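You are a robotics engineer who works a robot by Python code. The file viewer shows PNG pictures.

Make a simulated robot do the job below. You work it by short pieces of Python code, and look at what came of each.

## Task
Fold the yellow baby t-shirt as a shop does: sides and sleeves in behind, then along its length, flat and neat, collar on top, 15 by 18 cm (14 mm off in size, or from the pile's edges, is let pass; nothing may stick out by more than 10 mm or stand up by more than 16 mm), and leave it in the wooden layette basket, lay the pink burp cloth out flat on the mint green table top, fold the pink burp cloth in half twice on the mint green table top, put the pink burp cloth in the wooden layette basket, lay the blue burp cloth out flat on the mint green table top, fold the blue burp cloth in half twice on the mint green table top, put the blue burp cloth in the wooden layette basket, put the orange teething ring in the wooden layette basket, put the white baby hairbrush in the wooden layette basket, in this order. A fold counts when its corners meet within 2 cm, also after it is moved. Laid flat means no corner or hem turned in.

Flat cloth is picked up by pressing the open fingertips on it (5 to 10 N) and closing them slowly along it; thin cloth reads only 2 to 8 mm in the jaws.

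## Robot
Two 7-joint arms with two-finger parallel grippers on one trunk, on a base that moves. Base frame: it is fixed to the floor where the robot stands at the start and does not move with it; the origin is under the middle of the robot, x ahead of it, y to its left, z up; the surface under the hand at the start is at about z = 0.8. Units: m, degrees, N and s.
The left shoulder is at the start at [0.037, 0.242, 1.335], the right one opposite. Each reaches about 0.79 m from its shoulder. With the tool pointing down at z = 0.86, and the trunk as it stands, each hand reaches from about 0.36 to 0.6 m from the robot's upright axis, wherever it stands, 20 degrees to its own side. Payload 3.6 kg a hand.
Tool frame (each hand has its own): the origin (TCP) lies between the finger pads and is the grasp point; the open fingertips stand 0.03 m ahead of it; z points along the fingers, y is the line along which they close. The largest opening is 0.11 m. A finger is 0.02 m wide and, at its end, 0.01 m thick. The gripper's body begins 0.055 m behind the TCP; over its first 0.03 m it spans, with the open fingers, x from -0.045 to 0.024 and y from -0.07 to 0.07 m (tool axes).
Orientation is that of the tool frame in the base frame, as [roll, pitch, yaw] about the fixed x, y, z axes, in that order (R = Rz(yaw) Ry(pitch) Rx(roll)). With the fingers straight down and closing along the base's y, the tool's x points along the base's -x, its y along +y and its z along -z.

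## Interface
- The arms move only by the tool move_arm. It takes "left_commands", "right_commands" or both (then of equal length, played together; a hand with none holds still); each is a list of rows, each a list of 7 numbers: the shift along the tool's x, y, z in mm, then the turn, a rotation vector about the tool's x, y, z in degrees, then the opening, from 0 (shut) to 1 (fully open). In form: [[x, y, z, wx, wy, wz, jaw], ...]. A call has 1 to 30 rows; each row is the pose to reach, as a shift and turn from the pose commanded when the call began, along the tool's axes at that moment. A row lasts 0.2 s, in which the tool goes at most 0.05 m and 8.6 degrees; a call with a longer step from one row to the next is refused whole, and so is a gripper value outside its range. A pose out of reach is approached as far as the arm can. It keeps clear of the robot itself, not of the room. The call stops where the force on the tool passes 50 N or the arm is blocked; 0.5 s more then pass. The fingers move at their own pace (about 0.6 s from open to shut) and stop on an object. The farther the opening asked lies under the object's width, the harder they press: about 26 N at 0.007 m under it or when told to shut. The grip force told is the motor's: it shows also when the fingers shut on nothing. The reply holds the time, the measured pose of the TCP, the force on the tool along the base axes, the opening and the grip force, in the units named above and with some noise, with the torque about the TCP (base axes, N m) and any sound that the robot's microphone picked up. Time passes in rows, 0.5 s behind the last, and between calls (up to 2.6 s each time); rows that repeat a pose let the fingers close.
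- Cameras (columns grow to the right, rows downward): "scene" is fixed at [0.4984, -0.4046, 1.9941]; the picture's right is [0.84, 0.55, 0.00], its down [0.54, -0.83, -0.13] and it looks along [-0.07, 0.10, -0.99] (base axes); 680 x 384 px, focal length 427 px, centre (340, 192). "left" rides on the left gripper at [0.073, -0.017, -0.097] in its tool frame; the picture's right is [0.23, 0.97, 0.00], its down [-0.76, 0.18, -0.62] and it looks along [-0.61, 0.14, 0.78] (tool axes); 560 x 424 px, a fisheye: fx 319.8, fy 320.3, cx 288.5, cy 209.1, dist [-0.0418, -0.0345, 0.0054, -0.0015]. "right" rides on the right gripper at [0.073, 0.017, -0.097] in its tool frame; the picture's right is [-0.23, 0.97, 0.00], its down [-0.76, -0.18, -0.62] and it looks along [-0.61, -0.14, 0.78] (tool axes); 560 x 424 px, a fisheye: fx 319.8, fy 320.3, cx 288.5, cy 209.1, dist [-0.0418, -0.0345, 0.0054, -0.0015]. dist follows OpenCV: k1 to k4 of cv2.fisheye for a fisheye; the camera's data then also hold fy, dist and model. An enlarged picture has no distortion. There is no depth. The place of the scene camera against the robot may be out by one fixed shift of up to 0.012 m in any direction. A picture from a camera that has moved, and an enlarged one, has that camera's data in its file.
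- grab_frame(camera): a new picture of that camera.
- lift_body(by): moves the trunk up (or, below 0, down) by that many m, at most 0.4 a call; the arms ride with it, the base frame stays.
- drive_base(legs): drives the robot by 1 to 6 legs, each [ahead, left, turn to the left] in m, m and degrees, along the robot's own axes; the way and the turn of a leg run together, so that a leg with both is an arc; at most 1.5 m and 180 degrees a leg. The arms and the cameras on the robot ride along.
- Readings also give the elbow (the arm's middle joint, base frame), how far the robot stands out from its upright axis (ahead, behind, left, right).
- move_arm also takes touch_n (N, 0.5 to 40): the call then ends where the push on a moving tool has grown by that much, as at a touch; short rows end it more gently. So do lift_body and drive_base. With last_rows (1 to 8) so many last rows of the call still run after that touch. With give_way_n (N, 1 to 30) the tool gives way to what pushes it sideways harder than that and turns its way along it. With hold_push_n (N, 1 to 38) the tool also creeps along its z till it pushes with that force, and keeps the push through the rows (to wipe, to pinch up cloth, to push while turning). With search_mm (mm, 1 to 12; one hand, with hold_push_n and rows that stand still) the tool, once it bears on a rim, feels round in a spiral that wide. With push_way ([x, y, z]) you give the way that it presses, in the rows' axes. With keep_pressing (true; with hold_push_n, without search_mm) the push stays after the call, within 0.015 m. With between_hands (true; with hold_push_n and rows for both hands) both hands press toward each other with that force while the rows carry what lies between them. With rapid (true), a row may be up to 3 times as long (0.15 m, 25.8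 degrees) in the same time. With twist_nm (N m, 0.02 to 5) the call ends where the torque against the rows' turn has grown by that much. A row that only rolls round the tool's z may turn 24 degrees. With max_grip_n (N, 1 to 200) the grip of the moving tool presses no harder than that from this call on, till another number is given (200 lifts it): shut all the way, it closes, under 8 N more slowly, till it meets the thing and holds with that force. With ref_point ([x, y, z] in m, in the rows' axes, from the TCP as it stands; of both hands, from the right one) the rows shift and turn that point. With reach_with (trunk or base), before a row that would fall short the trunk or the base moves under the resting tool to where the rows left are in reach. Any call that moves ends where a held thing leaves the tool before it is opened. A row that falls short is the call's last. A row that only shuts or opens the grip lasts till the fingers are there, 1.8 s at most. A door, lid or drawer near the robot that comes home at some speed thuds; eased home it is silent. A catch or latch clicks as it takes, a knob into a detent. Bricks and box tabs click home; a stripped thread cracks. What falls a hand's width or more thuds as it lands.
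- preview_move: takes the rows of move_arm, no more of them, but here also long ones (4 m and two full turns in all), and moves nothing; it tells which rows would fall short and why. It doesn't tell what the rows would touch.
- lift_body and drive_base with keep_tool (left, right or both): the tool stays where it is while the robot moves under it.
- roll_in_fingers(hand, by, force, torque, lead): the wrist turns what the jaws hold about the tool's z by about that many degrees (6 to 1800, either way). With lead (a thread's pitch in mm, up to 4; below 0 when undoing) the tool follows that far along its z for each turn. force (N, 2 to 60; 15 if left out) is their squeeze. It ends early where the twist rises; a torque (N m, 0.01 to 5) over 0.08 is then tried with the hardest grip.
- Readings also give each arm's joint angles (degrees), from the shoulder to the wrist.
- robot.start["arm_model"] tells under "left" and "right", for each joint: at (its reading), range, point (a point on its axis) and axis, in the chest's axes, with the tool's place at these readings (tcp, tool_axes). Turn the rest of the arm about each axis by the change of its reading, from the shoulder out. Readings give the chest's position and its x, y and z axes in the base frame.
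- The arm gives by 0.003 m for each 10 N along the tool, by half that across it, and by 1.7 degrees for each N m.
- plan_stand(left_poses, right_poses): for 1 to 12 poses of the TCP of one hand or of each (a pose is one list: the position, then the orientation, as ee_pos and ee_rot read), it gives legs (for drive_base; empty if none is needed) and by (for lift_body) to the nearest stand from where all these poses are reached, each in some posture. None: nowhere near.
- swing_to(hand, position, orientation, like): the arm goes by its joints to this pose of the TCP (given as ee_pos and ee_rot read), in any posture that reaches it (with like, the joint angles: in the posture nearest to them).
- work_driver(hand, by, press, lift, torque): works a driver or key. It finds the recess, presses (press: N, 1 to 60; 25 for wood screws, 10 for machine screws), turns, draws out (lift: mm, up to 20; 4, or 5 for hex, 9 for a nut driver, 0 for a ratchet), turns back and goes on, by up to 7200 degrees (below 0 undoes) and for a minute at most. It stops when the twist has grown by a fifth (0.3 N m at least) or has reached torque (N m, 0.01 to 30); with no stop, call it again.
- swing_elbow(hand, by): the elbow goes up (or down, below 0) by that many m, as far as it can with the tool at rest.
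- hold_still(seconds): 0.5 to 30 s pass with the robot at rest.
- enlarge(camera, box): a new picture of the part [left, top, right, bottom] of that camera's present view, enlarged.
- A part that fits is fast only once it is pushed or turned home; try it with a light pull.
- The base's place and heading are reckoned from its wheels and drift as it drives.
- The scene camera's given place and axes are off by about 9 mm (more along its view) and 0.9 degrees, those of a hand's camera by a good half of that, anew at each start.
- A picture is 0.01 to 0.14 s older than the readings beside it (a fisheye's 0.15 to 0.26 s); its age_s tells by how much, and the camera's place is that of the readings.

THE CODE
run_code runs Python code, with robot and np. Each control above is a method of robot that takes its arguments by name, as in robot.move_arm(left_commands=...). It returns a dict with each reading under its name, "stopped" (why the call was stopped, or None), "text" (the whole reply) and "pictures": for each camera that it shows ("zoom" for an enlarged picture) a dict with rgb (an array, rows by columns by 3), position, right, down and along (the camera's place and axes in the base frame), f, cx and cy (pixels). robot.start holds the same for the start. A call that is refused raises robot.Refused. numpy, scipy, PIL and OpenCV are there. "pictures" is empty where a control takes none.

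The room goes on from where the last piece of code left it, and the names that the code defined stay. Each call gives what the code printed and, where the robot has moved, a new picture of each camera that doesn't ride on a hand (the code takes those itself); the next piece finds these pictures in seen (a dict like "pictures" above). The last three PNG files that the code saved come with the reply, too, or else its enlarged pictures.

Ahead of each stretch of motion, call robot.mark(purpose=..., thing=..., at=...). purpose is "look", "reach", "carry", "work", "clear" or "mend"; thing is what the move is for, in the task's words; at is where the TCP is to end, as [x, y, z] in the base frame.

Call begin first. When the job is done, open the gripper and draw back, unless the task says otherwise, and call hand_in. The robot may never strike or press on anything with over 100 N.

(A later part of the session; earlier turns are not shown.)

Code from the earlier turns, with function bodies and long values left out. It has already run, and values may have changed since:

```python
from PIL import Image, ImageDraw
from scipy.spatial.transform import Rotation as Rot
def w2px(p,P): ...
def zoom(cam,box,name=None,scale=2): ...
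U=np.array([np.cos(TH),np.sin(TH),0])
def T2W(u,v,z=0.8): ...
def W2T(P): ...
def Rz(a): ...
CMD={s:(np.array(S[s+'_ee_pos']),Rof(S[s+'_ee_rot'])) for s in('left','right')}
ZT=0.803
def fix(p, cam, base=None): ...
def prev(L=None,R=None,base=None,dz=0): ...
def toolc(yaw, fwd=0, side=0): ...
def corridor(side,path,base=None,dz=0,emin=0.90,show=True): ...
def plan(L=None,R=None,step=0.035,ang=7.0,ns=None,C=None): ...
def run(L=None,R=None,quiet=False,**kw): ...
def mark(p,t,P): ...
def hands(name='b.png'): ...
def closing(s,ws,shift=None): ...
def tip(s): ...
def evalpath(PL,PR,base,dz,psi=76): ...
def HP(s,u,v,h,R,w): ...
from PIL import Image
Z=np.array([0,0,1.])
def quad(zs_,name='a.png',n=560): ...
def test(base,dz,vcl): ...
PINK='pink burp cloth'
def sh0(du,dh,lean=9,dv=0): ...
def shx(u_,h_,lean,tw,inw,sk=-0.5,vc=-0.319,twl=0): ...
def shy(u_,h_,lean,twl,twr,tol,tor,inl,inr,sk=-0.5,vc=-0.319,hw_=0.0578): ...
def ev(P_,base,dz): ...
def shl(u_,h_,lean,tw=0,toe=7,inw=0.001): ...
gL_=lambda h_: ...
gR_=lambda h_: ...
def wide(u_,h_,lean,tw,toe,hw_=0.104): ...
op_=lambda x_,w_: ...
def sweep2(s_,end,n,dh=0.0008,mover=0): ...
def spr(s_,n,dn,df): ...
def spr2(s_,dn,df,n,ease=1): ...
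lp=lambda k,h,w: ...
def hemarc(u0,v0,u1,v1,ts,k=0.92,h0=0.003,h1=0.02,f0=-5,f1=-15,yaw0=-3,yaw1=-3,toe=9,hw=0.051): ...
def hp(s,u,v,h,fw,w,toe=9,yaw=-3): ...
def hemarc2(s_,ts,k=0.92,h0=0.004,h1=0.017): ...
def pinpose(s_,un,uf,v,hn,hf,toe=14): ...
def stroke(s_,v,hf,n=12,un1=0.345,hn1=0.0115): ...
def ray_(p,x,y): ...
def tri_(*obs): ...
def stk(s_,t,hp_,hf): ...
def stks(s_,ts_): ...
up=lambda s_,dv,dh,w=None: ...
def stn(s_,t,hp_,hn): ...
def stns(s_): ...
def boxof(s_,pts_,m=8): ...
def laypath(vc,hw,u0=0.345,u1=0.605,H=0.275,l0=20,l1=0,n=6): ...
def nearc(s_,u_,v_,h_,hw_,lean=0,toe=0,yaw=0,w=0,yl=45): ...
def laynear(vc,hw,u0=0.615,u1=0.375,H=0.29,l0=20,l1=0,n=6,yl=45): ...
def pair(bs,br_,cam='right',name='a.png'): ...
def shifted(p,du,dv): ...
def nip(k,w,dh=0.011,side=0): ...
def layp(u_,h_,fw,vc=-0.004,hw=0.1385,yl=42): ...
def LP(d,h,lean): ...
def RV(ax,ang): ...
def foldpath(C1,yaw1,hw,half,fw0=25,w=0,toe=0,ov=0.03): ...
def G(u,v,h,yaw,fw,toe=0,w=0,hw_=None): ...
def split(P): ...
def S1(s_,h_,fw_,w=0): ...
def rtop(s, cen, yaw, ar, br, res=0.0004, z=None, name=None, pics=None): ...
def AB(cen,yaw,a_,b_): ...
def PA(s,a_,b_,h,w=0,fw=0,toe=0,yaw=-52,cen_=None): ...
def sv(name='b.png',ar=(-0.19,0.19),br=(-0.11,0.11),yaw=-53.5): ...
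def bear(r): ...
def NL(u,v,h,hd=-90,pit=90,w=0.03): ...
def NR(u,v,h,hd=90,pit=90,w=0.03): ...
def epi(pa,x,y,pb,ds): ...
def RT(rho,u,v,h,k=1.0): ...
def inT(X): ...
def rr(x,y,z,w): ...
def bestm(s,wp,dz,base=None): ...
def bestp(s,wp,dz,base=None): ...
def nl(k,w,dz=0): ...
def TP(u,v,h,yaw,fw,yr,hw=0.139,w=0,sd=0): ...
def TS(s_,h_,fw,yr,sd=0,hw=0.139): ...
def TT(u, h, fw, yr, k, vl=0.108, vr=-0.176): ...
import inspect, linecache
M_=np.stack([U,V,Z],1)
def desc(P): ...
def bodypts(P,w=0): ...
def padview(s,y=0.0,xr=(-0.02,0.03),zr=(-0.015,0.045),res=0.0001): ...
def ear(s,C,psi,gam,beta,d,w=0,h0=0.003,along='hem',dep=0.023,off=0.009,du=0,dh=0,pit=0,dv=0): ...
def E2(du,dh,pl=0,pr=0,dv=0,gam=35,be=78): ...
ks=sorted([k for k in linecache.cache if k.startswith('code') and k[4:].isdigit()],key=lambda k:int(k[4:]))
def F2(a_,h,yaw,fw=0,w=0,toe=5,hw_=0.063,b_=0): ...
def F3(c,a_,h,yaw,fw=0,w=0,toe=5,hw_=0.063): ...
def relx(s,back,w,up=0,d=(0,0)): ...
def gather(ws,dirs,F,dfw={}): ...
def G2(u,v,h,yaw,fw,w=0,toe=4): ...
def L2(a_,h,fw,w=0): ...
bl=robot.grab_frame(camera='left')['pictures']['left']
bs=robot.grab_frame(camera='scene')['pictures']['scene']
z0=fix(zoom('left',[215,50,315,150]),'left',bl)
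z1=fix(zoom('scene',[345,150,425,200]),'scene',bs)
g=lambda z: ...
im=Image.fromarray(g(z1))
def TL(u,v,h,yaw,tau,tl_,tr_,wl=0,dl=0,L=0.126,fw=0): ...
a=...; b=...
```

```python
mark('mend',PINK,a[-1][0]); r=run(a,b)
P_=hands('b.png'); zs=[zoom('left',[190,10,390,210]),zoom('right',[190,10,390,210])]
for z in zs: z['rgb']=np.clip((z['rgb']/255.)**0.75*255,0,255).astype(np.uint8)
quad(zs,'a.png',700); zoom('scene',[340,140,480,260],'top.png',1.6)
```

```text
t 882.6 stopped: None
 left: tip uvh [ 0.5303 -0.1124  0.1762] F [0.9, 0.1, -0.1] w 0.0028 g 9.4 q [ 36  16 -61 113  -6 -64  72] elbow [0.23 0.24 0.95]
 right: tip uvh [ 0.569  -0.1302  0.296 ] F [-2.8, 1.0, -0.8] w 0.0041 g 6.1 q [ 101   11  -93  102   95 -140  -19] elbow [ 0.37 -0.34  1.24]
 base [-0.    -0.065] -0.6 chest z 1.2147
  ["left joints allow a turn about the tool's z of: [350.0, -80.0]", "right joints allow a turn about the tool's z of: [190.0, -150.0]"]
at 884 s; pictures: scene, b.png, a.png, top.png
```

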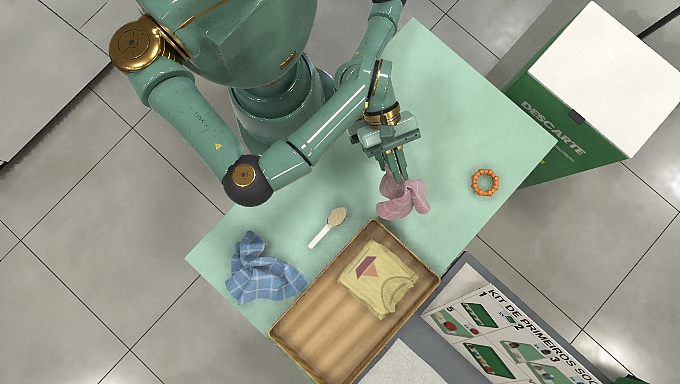

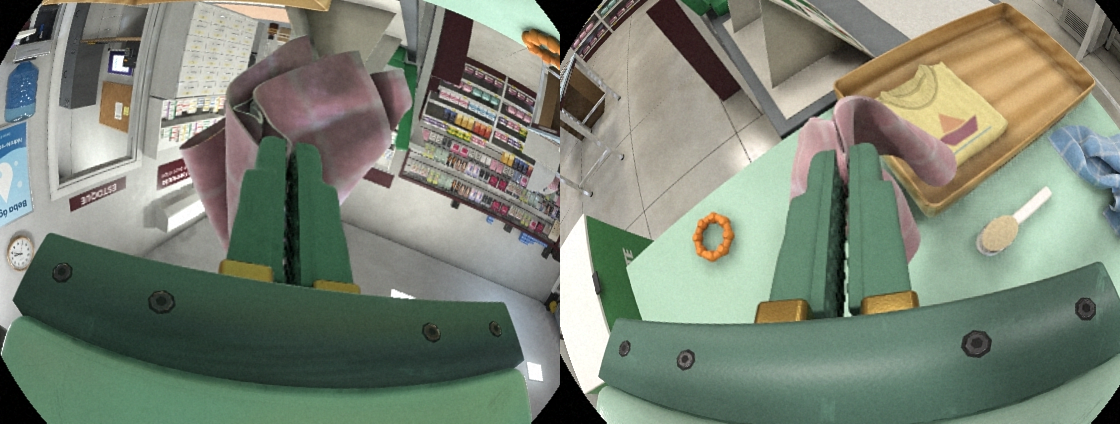

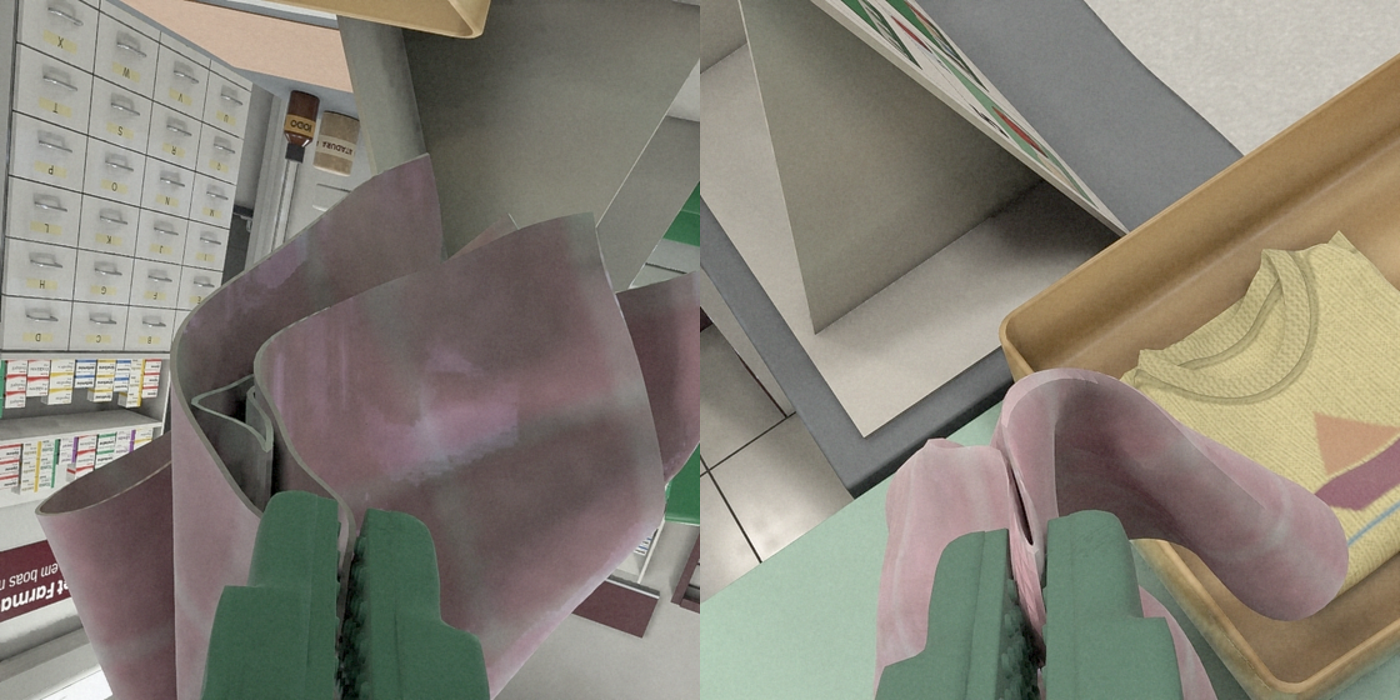

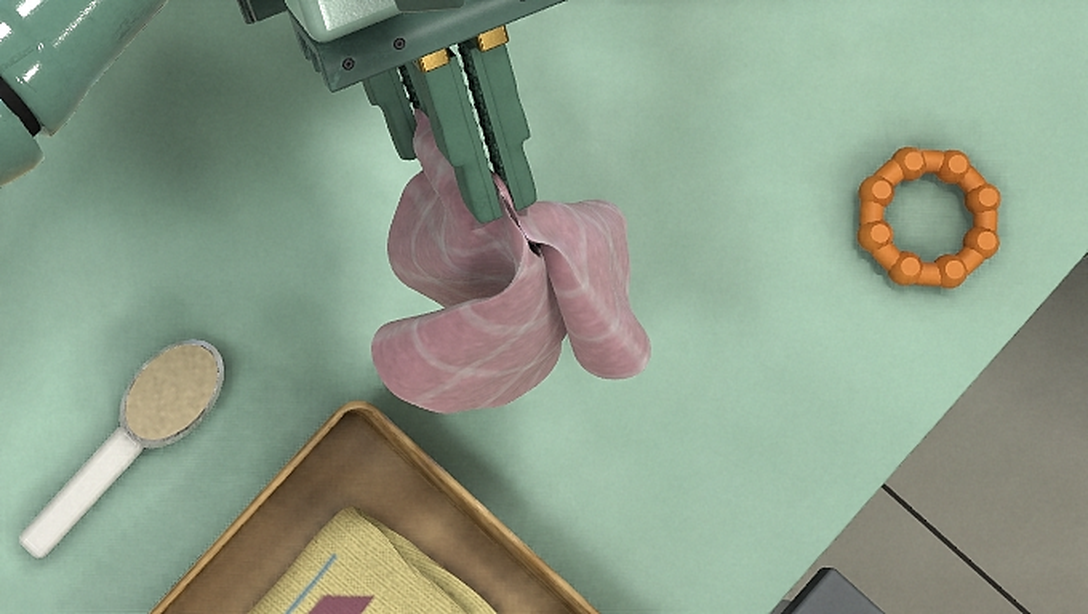

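```python
def RH(u,v,h,yaw,tau): return TL(u,v,h,yaw,tau,tau,tau)[1]
for h_ in(0.36,0.39):
  for yaw,tau in((65,56),(65,45),(50,45),(80,50)):
    print(h_,yaw,tau,[evalpath(None,[RH(0.56,-0.11,h_,yaw,tau)],None,dz)[0::2] for dz in(0,0.1,0.19)])
for dz in(0,0.1,0.19): print(dz,[(hd,evalpath([NL(0.57,-0.13,0.2,hd,90)],None,None,dz)[0::2]) for hd in(-10,-30,-50,-70,-90)])
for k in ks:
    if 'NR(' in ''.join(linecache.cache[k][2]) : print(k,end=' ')
```

```text
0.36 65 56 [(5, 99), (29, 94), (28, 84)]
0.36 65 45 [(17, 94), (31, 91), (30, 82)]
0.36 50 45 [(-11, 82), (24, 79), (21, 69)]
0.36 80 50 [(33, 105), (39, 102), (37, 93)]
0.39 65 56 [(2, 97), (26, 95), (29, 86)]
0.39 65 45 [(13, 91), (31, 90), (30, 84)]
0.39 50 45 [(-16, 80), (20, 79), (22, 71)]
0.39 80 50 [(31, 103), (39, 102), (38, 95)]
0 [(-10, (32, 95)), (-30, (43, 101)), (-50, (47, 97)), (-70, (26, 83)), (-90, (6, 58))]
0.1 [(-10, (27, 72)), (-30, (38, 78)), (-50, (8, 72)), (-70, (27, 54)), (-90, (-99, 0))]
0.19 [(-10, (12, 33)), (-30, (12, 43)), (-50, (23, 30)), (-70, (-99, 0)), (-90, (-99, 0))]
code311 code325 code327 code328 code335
at 884 s; pictures: none, as the robot has not moved
```

```python
L_=[relx('left',0.004,0.024),relx('left',0.04,0.03),NL(0.475,-0.085,0.19,-25,85,0.03)]
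hR=(CMD['right'][0],CMD['right'][1],0)
R_=[hR,RH(0.569,-0.128,0.305,66,55),RH(0.56,-0.115,0.385,72,48)]
a,b=plan(L_,R_,ns=[1,2,4]); t=prev(a,b); print(t,evalpath(a,b,None,0))
if t.startswith('every'):
    mark('mend',PINK,a[-1][0]); run(a,b); P_=hands('b.png'); zoom('scene',[340,140,480,260],'top.png',1.4)
```

```text
every row is in reach (18, np.float64(0.07), 99, np.float64(0.052))
t 886.3 stopped: None
 left: tip uvh [ 0.4752 -0.0848  0.1854] F [0.7, 0.3, -0.9] w 0.0298 g 0.1 q [ 26  22 -63 123 -21 -62  77] elbow [0.18 0.27 0.94]
 right: tip uvh [ 0.5602 -0.1152  0.3818] F [-2.0, 0.8, 0.5] w 0.0041 g 5.7 q [ 110   12  -82   99  107 -138  -33] elbow [ 0.37 -0.35  1.28]
 base [-0.    -0.065] -0.6 chest z 1.2146
  ["left joints allow a turn about the tool's z of: [360.0, -110.0]", "right joints allow a turn about the tool's z of: [210.0, -150.0]"]
at 887 s; pictures: scene, b.png, top.png
```

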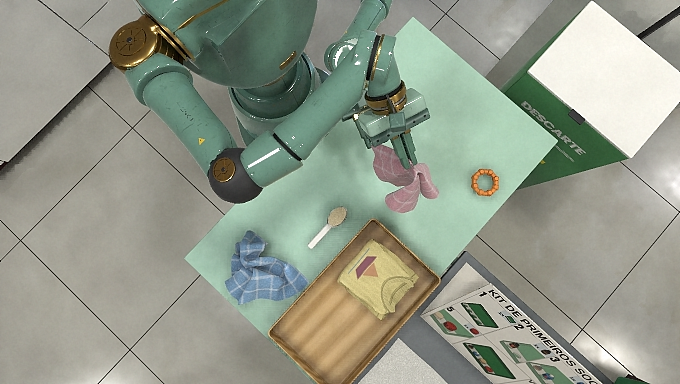

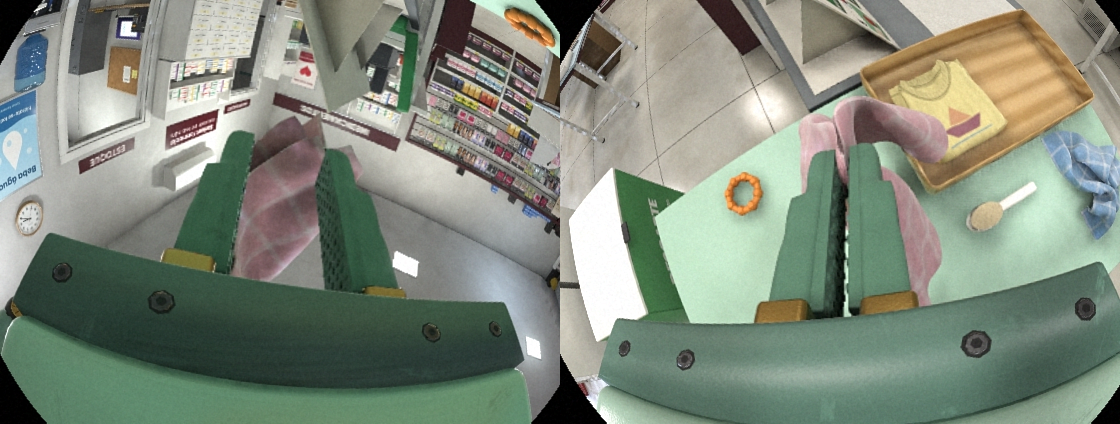

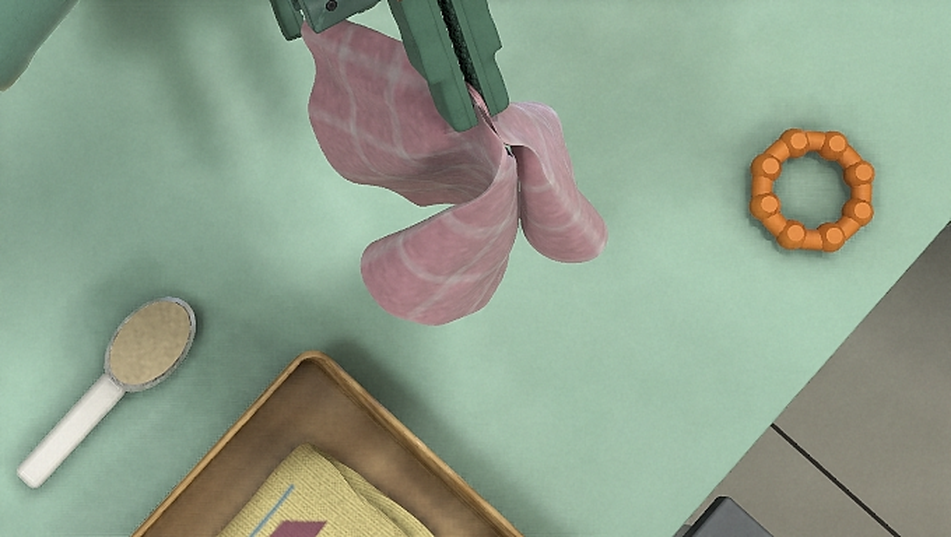

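```python
bl=robot.grab_frame(camera='left')['pictures']['left']
zl0=fix(zoom('left',[230,90,380,240]),'left',bl)
Image.fromarray(g(zl0)).resize((1120,1120),Image.LANCZOS).save('a.png'); print(np.round(W2T(zl0['position'])-[0,0,ZT],3))
```

```text
[ 0.347 -0.043  0.126]
at 888 s; pictures: a.png
```

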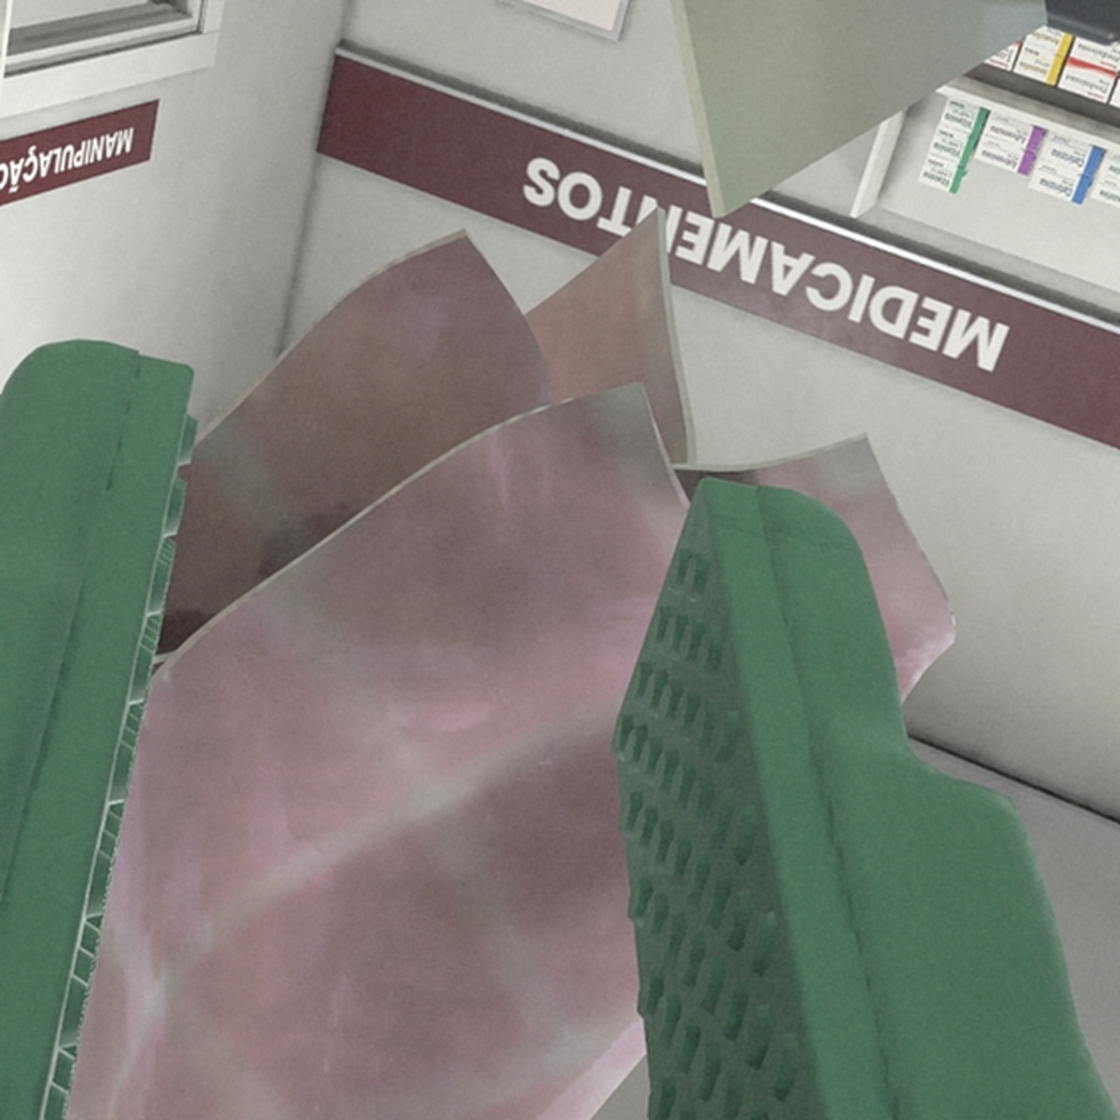

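```python
for nm,(x,y) in {'K1':(465,230),'K2':(658,210),'K3':(640,383),'K4':(866,434)}.items():
    o,d=ray_(zl0,x/2,y/2); print(nm,[np.round(W2T(o+d*k)-[0,0,ZT],3) for k in(0.20,0.24,0.28)])
L_=[NL(0.50,-0.045,0.192,-50,87,0.03),NL(0.555,-0.025,0.195,-78,90,0.03)]
a,_=plan(L_,None,ang=7); hR=[(CMD['right'][0],CMD['right'][1],0)]*len(a); t=prev(a); print(t,evalpath(a,hR,None,0),ev([[NL(0.57,-0.10,0.2,hd,90),hR[0]] for hd in(-80,)],None,0))
```

```text
K1 [array([ 0.529, -0.106,  0.181]), array([ 0.565, -0.119,  0.192]), array([ 0.601, -0.132,  0.203])]
K2 [array([ 0.535, -0.092,  0.175]), array([ 0.572, -0.101,  0.185]), array([ 0.61 , -0.111,  0.195])]
K3 [array([ 0.531, -0.088,  0.189]), array([ 0.568, -0.097,  0.202]), array([ 0.605, -0.106,  0.214])]
K4 [array([ 0.536, -0.068,  0.188]), array([ 0.573, -0.074,  0.2  ]), array([ 0.611, -0.079,  0.212])]
every row is in reach (7, np.float64(0.179), 81, np.float64(0.079)) (9.0, 0.155, 74.0, 0.165)
at 888 s; pictures: scene
```

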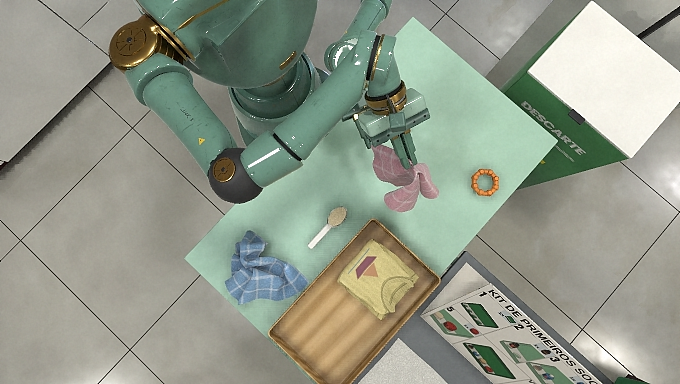

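```python
L_=[NL(0.50,-0.05,0.192,-48,87,0.03),NL(0.545,-0.022,0.195,-70,88,0.03)]
a,_=plan(L_,None,ang=7); t=prev(a); print(t,evalpath(a,None,None,0))
mark('mend',PINK,a[-1][0]); run(a); P_=hands('b.png')
zl1=fix(zoom('left',[190,70,370,250]),'left',P_['left'])
Image.fromarray(g(zl1)).resize((1120,1120),Image.LANCZOS).save('a.png')
```

```text
every row is in reach (15, 9, 93, np.float64(0.077))
t 890.4 stopped: None
 left: tip uvh [ 0.5449 -0.0216  0.1906] F [0.5, 0.1, -0.6] w 0.0298 g 0.2 q [ 52  43 -65  93 -29  29  71] elbow [0.25 0.37 1.05]
 right: tip uvh [ 0.5597 -0.1151  0.382 ] F [-2.1, 0.8, 0.3] w 0.0041 g 6.1 q [ 110   12  -82   99  107 -138  -33] elbow [ 0.36 -0.35  1.28]
 base [-0.    -0.065] -0.6 chest z 1.215
  ["left joints allow a turn about the tool's z of: [260.0, -180.0]"]
at 891 s; pictures: scene, b.png, a.png
```

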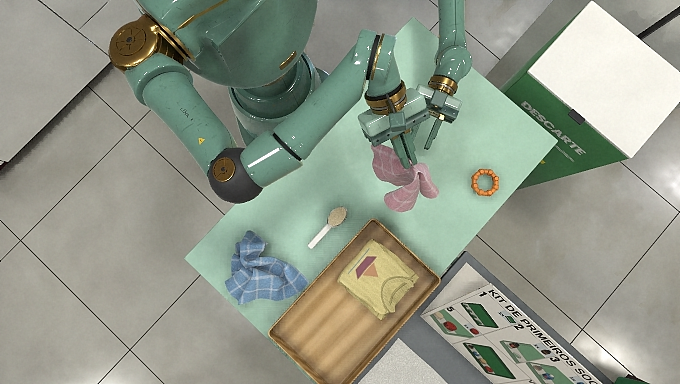

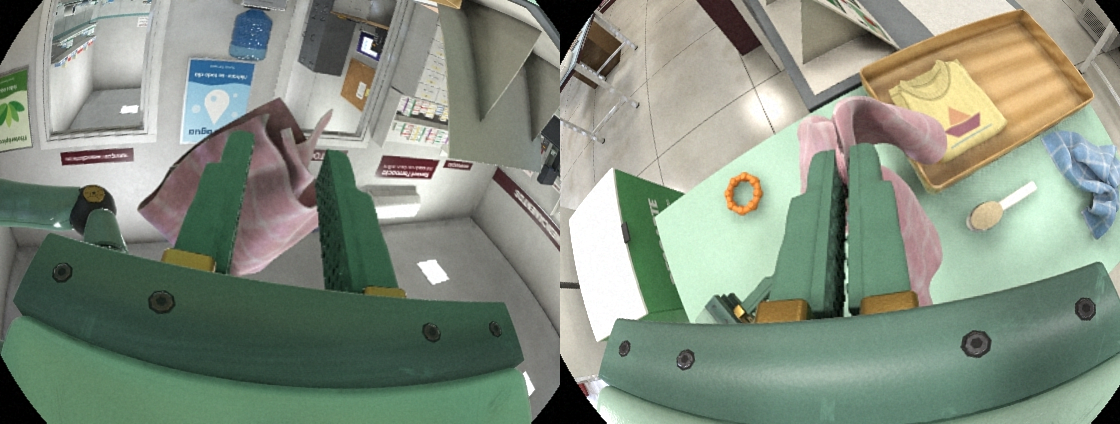

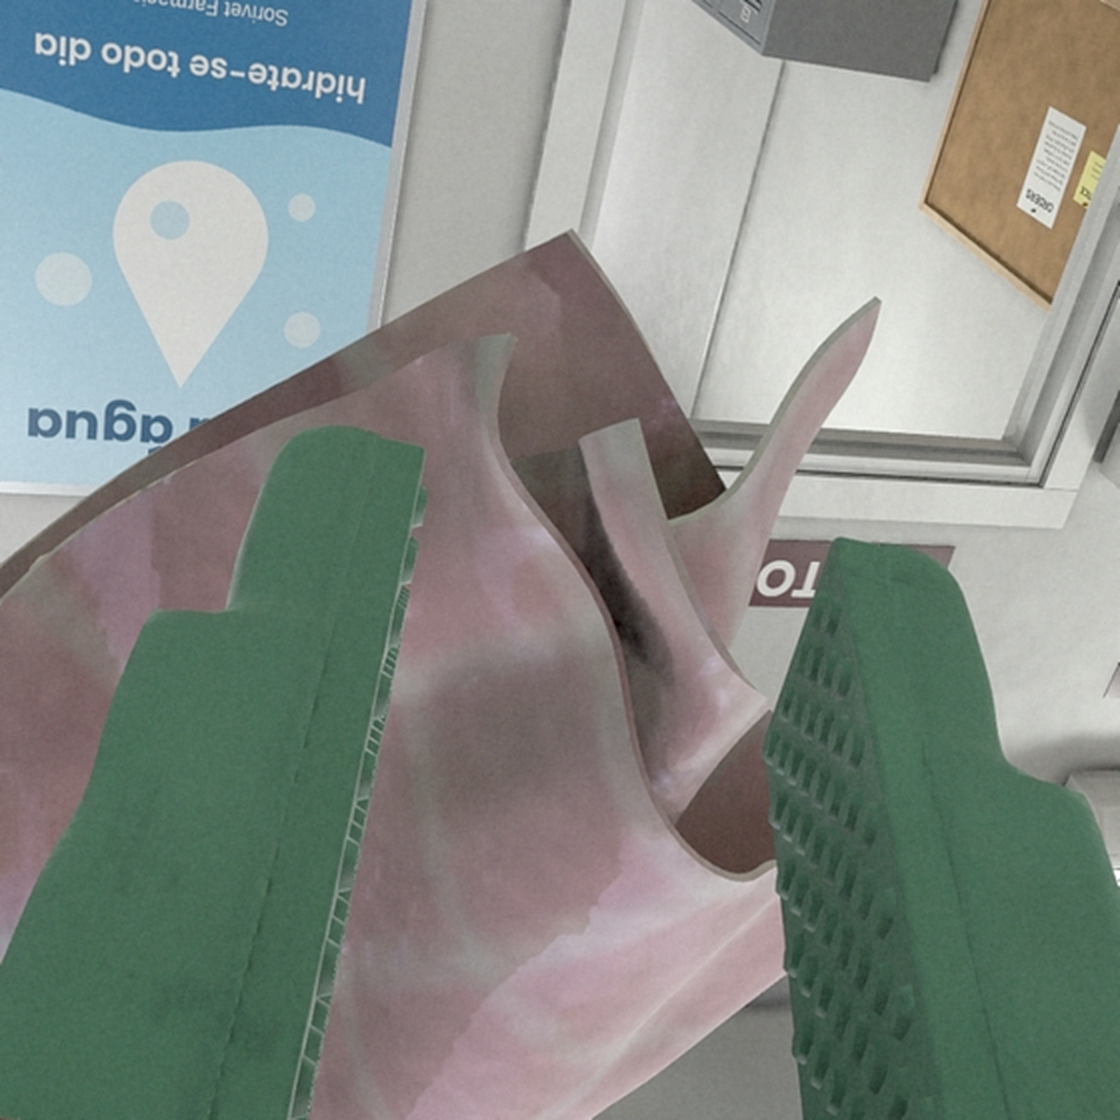

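```python
K0={'K1':(465,230),'K2':(658,210),'K3':(640,383),'K4':(866,434)}; K1={'K1':(572,230),'K2':(878,298),'K3':(512,334),'K4':(638,418)}
for k in K0: print(k,tri_((zl0,K0[k][0]/2,K0[k][1]/2),(zl1,K1[k][0]/2,K1[k][1]/2)))
def edge3(pa,pts_a,pb,poly_b,k=2.0):
    # points of an edge in one view, matched along their rays with the same edge (a polyline) in another view
    poly=np.array(poly_b,float); poly=np.vstack([np.linspace(poly[i],poly[i+1],30) for i in range(len(poly)-1)]); out=[]
    for x,y in pts_a:
        o,d=ray_(pa,x/k,y/k); X=o+d*np.arange(0.1,0.4,0.0005)[:,None]; uv=w2px(pb,X)*k
        D=np.linalg.norm(uv[:,None]-poly[None],axis=2).min(1); i=D.argmin(); out.append((np.round(W2T(X[i])-[0,0,ZT],3).tolist(),round(float(D[i]))))
    return out
print('K4 side',edge3(zl0,[(900,510),(950,610)],zl1,[(638,418),(668,520),(710,640),(768,705)]))
print('K4 hem',edge3(zl0,[(800,455),(760,466),(700,468)],zl1,[(638,418),(580,440),(580,448),(510,458)]))
print('K3 side',edge3(zl0,[(660,440),(685,500)],zl1,[(512,334),(497,400),(505,465),(560,540),(610,630),(640,780)]))
print('K3 hem',edge3(zl0,[(560,402),(480,435),(380,495),(260,585)],zl1,[(512,334),(480,336),(420,358),(300,410),(160,480),(30,565)]))
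print('K2 e1',edge3(zl0,[(668,300),(690,440)],zl1,[(878,298),(870,340),(800,450),(750,600),(735,650)]))
print('K2 e2',edge3(zl0,[(600,255),(530,312)],zl1,[(878,298),(800,375),(740,480),(700,510),(668,520)]))
```

```text
K1 (array([ 0.5778, -0.1236,  0.1952]), np.float64(0.0003))
K2 (array([ 0.6204, -0.1142,  0.197 ]), np.float64(0.0006))
K3 (array([ 0.5613, -0.0956,  0.1989]), np.float64(0.0003))
K4 (array([ 0.5688, -0.0729,  0.1982]), np.float64(0.0002))
K4 side [([0.572, -0.067, 0.206], 1), ([0.577, -0.059, 0.216], 2)]
K4 hem [([0.567, -0.078, 0.202], 1), ([0.567, -0.082, 0.205], 1), ([0.57, -0.089, 0.209], 1)]
K3 side [([0.559, -0.091, 0.203], 2), ([0.559, -0.087, 0.208], 1)]
K3 hem [([0.558, -0.102, 0.203], 0), ([0.554, -0.109, 0.208], 2), ([0.548, -0.116, 0.216], 1), ([0.539, -0.123, 0.226], 2)]
K2 e1 [([0.615, -0.108, 0.206], 1), ([0.605, -0.098, 0.219], 1)]
K2 e2 [([0.619, -0.12, 0.205], 1), ([0.619, -0.127, 0.215], 1)]
at 891 s; pictures: none, as the robot has not moved
```

```python
def lowest(P):
    p,R=P[:2]; return round(float(min((p+R@np.array(q))[2] for q in [(0.10,0,-0.10),(0.10,0,-0.13),(0.05,0,-0.25)])-ZT),3)
for nm,K in(('K2',(0.62,-0.114,0.197)),('K4',(0.569,-0.073,0.198))):
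  for hd in(-50,-65,-80,-95):
    print(nm,hd,[(pit,evalpath([NL(K[0],K[1],K[2]+0.018,hd,pit)],None,None,0)[0::2],lowest(NL(K[0],K[1],K[2]+0.018,hd,pit))) for pit in(115,125,135)])
corridor('left',[NL(0.62,-0.12,0.215,-60,p_) for p_ in(90,105,120,135)],emin=0.85)
corridor('left',[NL(0.56,-0.06,0.215,-50,p_) for p_ in(90,105,120,135)],emin=0.85)
print(robot.start['arm_model']['left']['range'])
```

```text
K2 -50 [(115, (5, 66), 0.047), (125, (16, 51), 0.009), (135, (17, 21), -0.023)]
K2 -65 [(115, (35, 53), 0.047), (125, (27, 34), 0.009), (135, (-99, 0), -0.023)]
K2 -80 [(115, (12, 14), 0.047), (125, (-99, 0), 0.009), (135, (-99, 0), -0.023)]
K2 -95 [(115, (-99, 0), 0.047), (125, (-99, 0), 0.009), (135, (-99, 0), -0.023)]
K4 -50 [(115, (-3, 84), 0.048), (125, (7, 73), 0.01), (135, (18, 59), -0.022)]
K4 -65 [(115, (28, 74), 0.048), (125, (33, 63), 0.01), (135, (35, 48), -0.022)]
K4 -80 [(115, (40, 58), 0.048), (125, (38, 45), 0.01), (135, (20, 22), -0.022)]
K4 -95 [(115, (24, 26), 0.048), (125, (-99, 0), 0.01), (135, (-99, 0), -0.022)]
 b- psi  -20.. 140 best   52 m 42 q=[ 51  20 -54  80 122 -19 -67] | b+ psi  -20.. 140 best   88 m 49 q=[ 74  26 -92  80  55  18   6] |
 b- psi  -20.. 140 best   20 m 26 q=[ 38   3 -27  69 135 -42 -91] | b+ psi  -20.. 140 best   84 m 44 q=[ 67  21 -89  69  42  40   3] |
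 b- psi  -24.. 136 best   68 m 31 q=[  57   10  -75   50 -129  -62 -141] | b+ psi  -24.. 136 best   84 m 34 q=[ 63  11 -91  50  34  68  -3] |
   out of reach
 b- psi  -20.. 124 best   28 m 39 q=[ 24  17 -29 105  70 -31 -27] | b+ psi  -20.. 132 best   76 m 39 q=[ 57  40 -77 105 124  17 -74] |
 b- psi  -24..  96 best   24 m 36 q=[ 21  13 -27  96 125 -24 -89] | b+ psi  -24.. 132 best   48 m 48 q=[ 33  27 -48  96  13  14  17] |
 b- psi  -24.. 136 best    0 m 19 q=[  18   -4  -12   82  143  -51 -106] | b+ psi  -24.. 136 best   84 m 52 q=[ 58  29 -91  82  51  63 -29] |
 b- psi  -24.. 136 best   44 m 24 q=[  37   12  -52   63 -139  -71 -148] | b+ psi  -24.. 136 best   80 m 41 q=[ 54  18 -88  63  34  86 -28] |
[[-66.0, 170.0], [-23.0, 147.0], [-147.0, 147.0], [2.0, 144.0], [-164.0, 164.0], [-164.0, 164.0], [-172.0, 172.0]]
at 891 s; pictures: none, as the robot has not moved
```

```python
def nipP(s,K,n,el,back=0.0,w=0.026,dep=0.02,off=0.009,hd=None,side=0):
    # corner K, sheet normal n; fingers in the sheet's plane, rising by el degrees; camera underneath
    n=np.array(n,float); n/=np.linalg.norm(n); h_=np.cross(n,[0,0,1.]); h_/=np.linalg.norm(h_)
    if hd is not None and h_[:2]@[np.cos(np.radians(hd)),np.sin(np.radians(hd))]<0: h_=-h_
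    w_=np.array([0,0,1.])-n*n[2]; w_/=np.linalg.norm(w_); c_,s_=np.cos(np.radians(el)),np.sin(np.radians(el))
    z=c_*h_+s_*w_; x=s_*h_-c_*w_; y=np.cross(z,x); t=np.array(K)+z*(dep-back)-x*off+y*side
    R=M_@np.stack([x,y,z],1); return (T2W(t[0],t[1],ZT+t[2])-0.03*R[:,2],R,w/0.11)
tr0=tip('right'); K2=np.array([0.6204,-0.1142,0.197]); n2=np.array([0.88,0.38,0.28])
def moved(sh,rho):
    Q=Rz(rho); R=Q@CMD['right'][1]; t=tr0+sh; return (T2W(t[0],t[1],ZT+t[2])-0.03*R[:,2],R,0),t+Q@(K2-tr0),Q@n2
for sh in((-0.03,0.02,0.085),(-0.02,0.0,0.085),(0,0.02,0.085)):
  for rho in(0,10,20):
    Pr,K_,n_=moved(np.array(sh),rho); Pl=nipP('left',K_,n_,44,hd=-60)
    print(sh,rho,ev([[Pl,Pr],[nipP('left',K_,n_,44,0.05,hd=-60),Pr]],None,0),lowest(nipP('left',K_,n_,44,0.05,hd=-60)),desc(Pl)[2])
```

```text
(-0.03, 0.02, 0.085) 0 (-2.0, 0.15, 45.0, 0.174) 0.047 [ 0.11 -0.74  0.67]
(-0.03, 0.02, 0.085) 10 (19.0, 0.15, 60.0, 0.167) 0.047 [ 0.23 -0.71  0.67]
(-0.03, 0.02, 0.085) 20 (5.0, 0.15, 70.0, 0.168) 0.047 [ 0.35 -0.66  0.67]
(-0.02, 0.0, 0.085) 0 (5.0, 0.15, 36.0, 0.181) 0.047 [ 0.11 -0.74  0.67]
(-0.02, 0.0, 0.085) 10 (23.0, 0.15, 54.0, 0.177) 0.047 [ 0.23 -0.71  0.67]
(-0.02, 0.0, 0.085) 20 (6.0, 0.15, 65.0, 0.178) 0.047 [ 0.35 -0.66  0.67]
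(0, 0.02, 0.085) 0 (13.0, 0.15, 16.0, 0.199) 0.047 [ 0.11 -0.74  0.67]
(0, 0.02, 0.085) 10 (28.0, 0.15, 47.0, 0.193) 0.047 [ 0.23 -0.71  0.67]
(0, 0.02, 0.085) 20 (12.0, 0.15, 60.0, 0.193) 0.047 [ 0.35 -0.66  0.67]
at 891 s; pictures: none, as the robot has not moved
```

```python
Pr,K_,n_=moved(np.array([-0.005,0.015,0.09]),10); Pl=nipP('left',K_,n_,44,0.05,hd=-60); print(K_,desc(Pl))
R_=[moved(np.array([-0.003,0.008,0.055]),5)[0],Pr]
L_=[NL(0.575,-0.035,0.225,-70,108,0.028),Pl]
a,b=plan(L_,R_,ang=6.5); fin=nipP('left',K_,n_,44,0,hd=-60); t=prev(a+[fin],b+[b[-1]]); print(len(a),t,evalpath(a,b,None,0),[lowest(x) for x in a])
if t.startswith('every'):
    mark('mend',PINK,fin[0]); run(a,b); P_=hands('b.png')
    zl2=fix(zoom('left',[200,70,380,250]),'left',P_['left'])
    im=Image.fromarray(g(zl2)).resize((1120,1120),Image.LANCZOS); d=ImageDraw.Draw(im); q=w2px(zl2,T2W(K_[0],K_[1],ZT+K_[2])[None])[0]*2; d.ellipse([q[0]-5,q[1]-5,q[0]+5,q[1]+5],outline=(255,255,0)); im.save('a.png'); print(q)
```

```text
[ 0.6143 -0.0887  0.287 ] (array([ 0.6024, -0.0632,  0.2732]), array([ 0.55, -0.47, -0.69]), array([ 0.23, -0.71,  0.67]))
9 every row is in reach (21, np.float64(0.183), 51, np.float64(0.167)) [0.09, 0.084, 0.079, 0.076, 0.077, 0.068, 0.061, 0.056, 0.052]
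t 893.3 stopped: None
 left: tip uvh [ 0.6021 -0.0625  0.2737] F [0.7, 0.4, -0.8] w 0.0268 g 0.1 q [ 48   8 -39  51 -29  77  10] elbow [0.29 0.2  0.99]
 right: tip uvh [ 0.5552 -0.1002  0.4716] F [-1.8, 0.6, 0.7] w 0.0041 g 5.5 q [ 114   11  -71   94  111 -139  -48] elbow [ 0.36 -0.34  1.31]
 base [-0.    -0.065] -0.6 chest z 1.2154
  ["left joints allow a turn about the tool's z of: [190.0, -190.0]", "right joints allow a turn about the tool's z of: [260.0, -130.0]"]
[569.2913 338.1994]
at 894 s; pictures: scene, b.png, a.png
```

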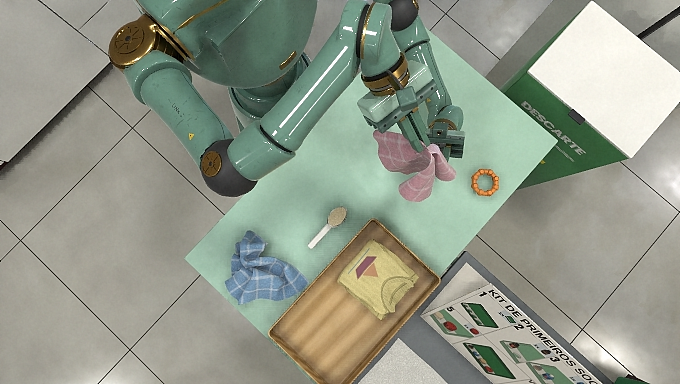

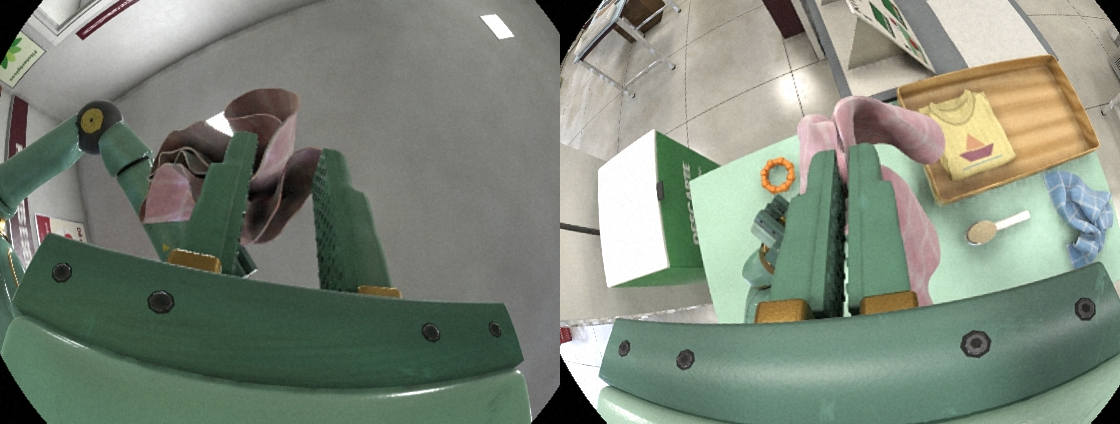

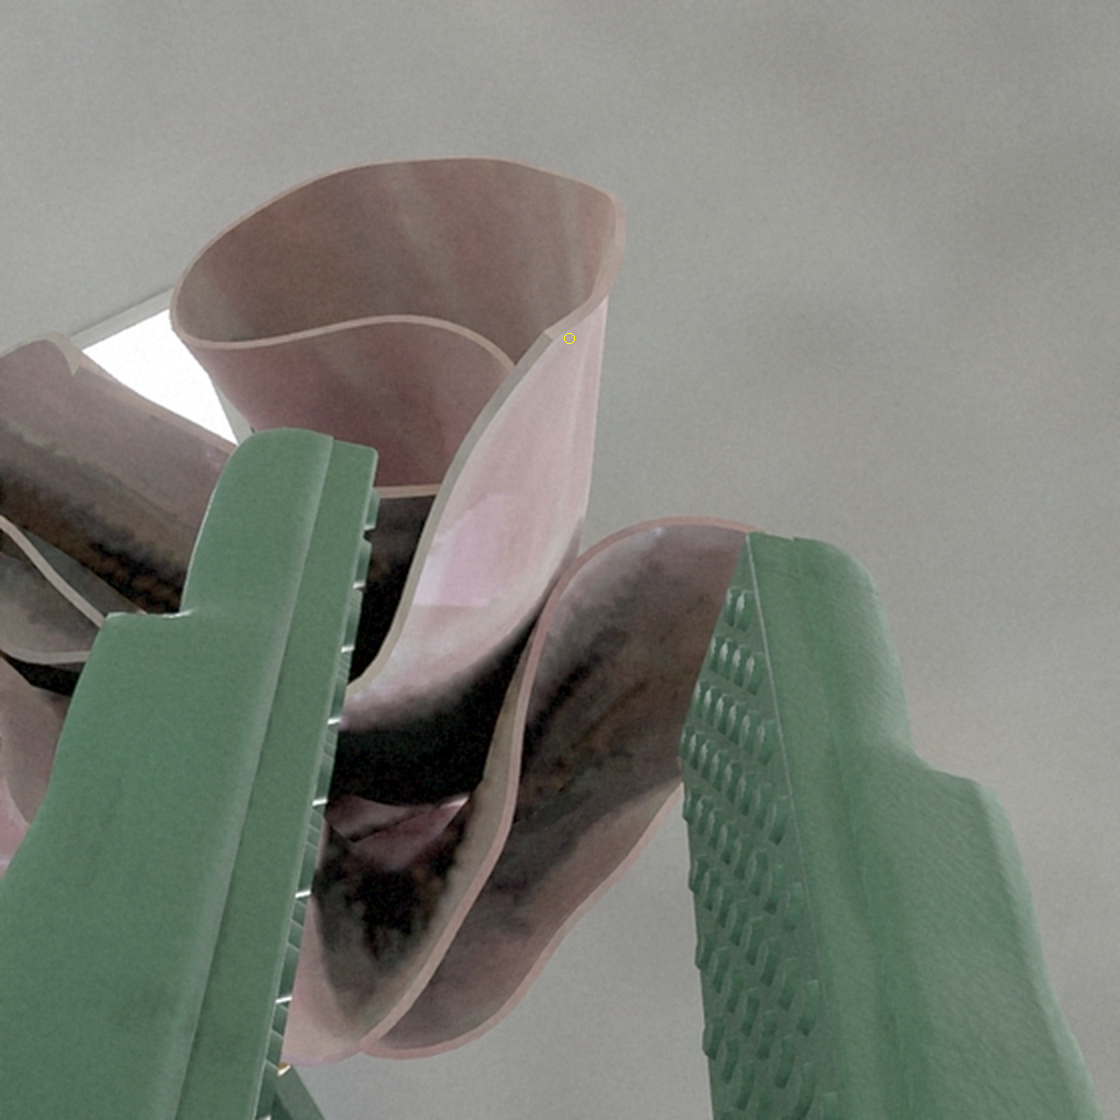

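```python
fin=nipP('left',K_,n_,44,0,0.03,dep=0.022,hd=-60,side=-0.003)
a,_=plan([fin],None,ns=[4]); mark('mend',PINK,fin[0]); run(a,quiet=True); z0=zoom('left',[198,60,378,240])
run(closing('left',[0.012,0,0])); z1=zoom('left',[198,60,378,240]); z0['rgb']=g(z0); z1['rgb']=g(z1); quad([z0,z1],'a.png',650)
```

```text
t 896.8 stopped: None
 left: tip uvh [ 0.6124 -0.1028  0.3065] F [0.4, 0.2, -0.8] w 0.0019 g 26.2 q [ 51   3 -39  51 -28  70  12] elbow [0.3  0.17 1.  ]
 right: tip uvh [ 0.5555 -0.1001  0.4712] F [-2.2, 0.7, 0.6] w 0.0041 g 5.8 q [ 114   11  -71   94  111 -139  -48] elbow [ 0.36 -0.34  1.31]
 base [-0.    -0.065] -0.6 chest z 1.2154
  ["left joints allow a turn about the tool's z of: [190.0, -190.0]"]
at 897 s; pictures: scene, a.png
```

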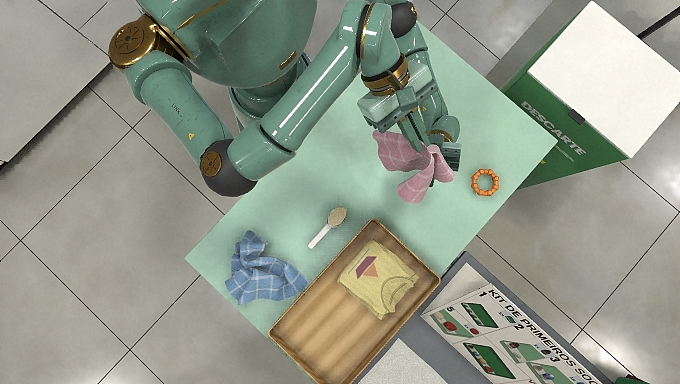

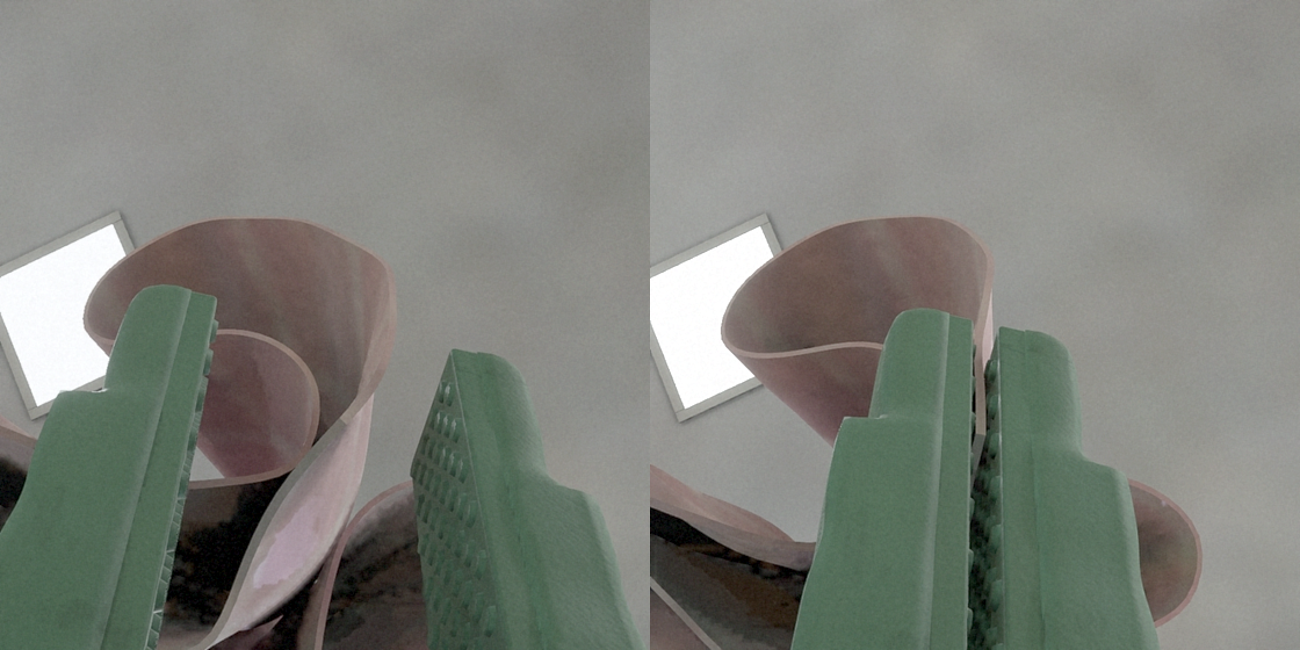

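```python
L_=[NL(0.595,-0.075,0.325,-55,112,0),NL(0.565,-0.045,0.36,-35,88,0),NL(0.53,-0.015,0.40,-25,50,0)]
R_=[RH(0.57,-0.125,0.465,80,48),RH(0.595,-0.15,0.435,80,48),RH(0.61,-0.145,0.38,78,46)]
a,b=plan(L_,R_,ang=7); t=prev(a,b); print(len(a),t,evalpath(a,b,None,0))
print([round(float(np.linalg.norm(x[0]+0.03*x[1][:,2]-y[0]-0.03*y[1][:,2])),3) for x,y in zip(a,b)])
corridor('left',a[::2],emin=0.85)
```

```text
15 every row is in reach (1, np.float64(0.004), 65, np.float64(0.144))
[0.166, 0.16, 0.155, 0.152, 0.142, 0.135, 0.131, 0.131, 0.133, 0.13, 0.13, 0.132, 0.137, 0.144, 0.154]
 b- psi  -20.. 140 best   60 m 24 q=[  57   16  -63   65 -140  -57 -147] | b+ psi  -20.. 140 best   84 m 42 q=[ 70  19 -88  65  34  67 -14] |
 b- psi  -20.. 136 best   16 m 27 q=[ 35   4 -22  86 134 -38 -91] | b+ psi  -20.. 136 best   88 m 53 q=[ 74  30 -92  86  59  49 -18] |
 b- psi  -16.. 104 best   40 m 42 q=[ 40  22 -39 102  91  -9 -44] | b+ psi  -16.. 136 best   48 m 42 q=[ 44  26 -46 102 -83   1 129] |
 b- psi  -16.. 128 best   16 m 29 q=[ 31   6 -21 115  50 -43  -2] | b+ psi  -16.. 136 best   88 m 29 q=[ 81  41 -90 115 134  39 -79] |
 b- psi  -12.. 140 best    8 m 20 q=[ 31  -2 -18 124  40 -70  14] | b+ psi   88.. 140 best  120 m 18 q=[ 120   34 -126  124  146   62  -72] |
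 b- psi   -8.. 144 best    8 m 17 q=[  40   -5  -18  127   46 -100   32] | b+ psi   -8..   0 best   -4 m  5 q=[ 38 -15 -12 127 159 104 138] |
 b- psi   -4.. 148 best   16 m 19 q=[  53   -2  -21  125   64 -130   58] | b+ psi   -4.. 148 best   12 m 17 q=[ 52  -5 -19 125 147 132 140] |
 b- psi   32.. 156 best   48 m 25 q=[  76   17  -39  119   95 -136   91] | b+ psi   32.. 156 best   96 m 25 q=[ 115   37  -85  119 -139   85 -140] |
at 897 s; pictures: scene
```

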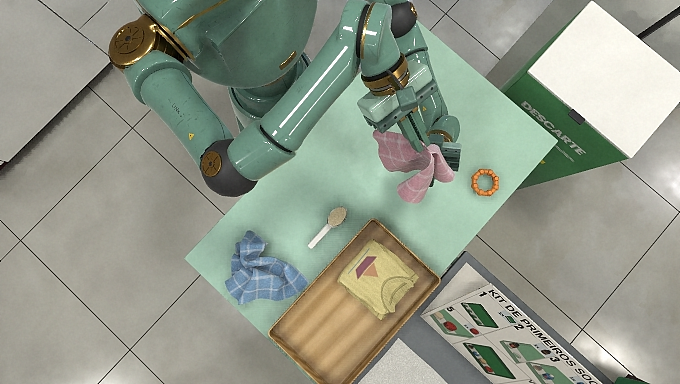

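```python
L_=[NL(0.60,-0.075,0.325,-55,112,0),NL(0.58,-0.04,0.355,-38,88,0),NL(0.555,-0.005,0.39,-35,50,0)]
R_=[RH(0.575,-0.135,0.465,90,48),RH(0.595,-0.16,0.435,100,48),RH(0.605,-0.155,0.38,105,46)]
a,b=plan(L_,R_,ang=7); t=prev(a,b); e=evalpath(a,b,None,0); print(len(a),t,e)
print([round(float(np.linalg.norm(x[0]+0.03*x[1][:,2]-y[0]-0.03*y[1][:,2])),3) for x,y in zip(a,b)])
if t.startswith('every') and e[1]>0.02:
    mark('mend',PINK,a[-1][0]); run(a,b); P_=hands('b.png'); zoom('scene',[340,110,500,260],'top.png',1.3)
```

```text
15 every row is in reach (3, np.float64(0.063), 65, np.float64(0.181))
[0.166, 0.161, 0.157, 0.156, 0.149, 0.144, 0.142, 0.142, 0.146, 0.143, 0.142, 0.143, 0.146, 0.151, 0.158]
t 901.1 stopped: None
 left: tip uvh [ 0.5546 -0.0043  0.3856] F [0.4, -0.3, -0.2] w 0.0019 g 25.9 q [101  40 -72 114  91 -82  66] elbow [0.33 0.35 1.24]
 right: tip uvh [ 0.6045 -0.1548  0.3767] F [-2.2, 0.8, 1.6] w 0.004 g 5.9 q [  84   23  -50  103   86 -117  -97] elbow [ 0.35 -0.41  1.17]
 base [-0.    -0.065] -0.6 chest z 1.2155
  ["left joints allow a turn about the tool's z of: [230.0, -100.0]", "right joints allow a turn about the tool's z of: [270.0, -70.0]"]
at 902 s; pictures: scene, b.png, top.png
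```

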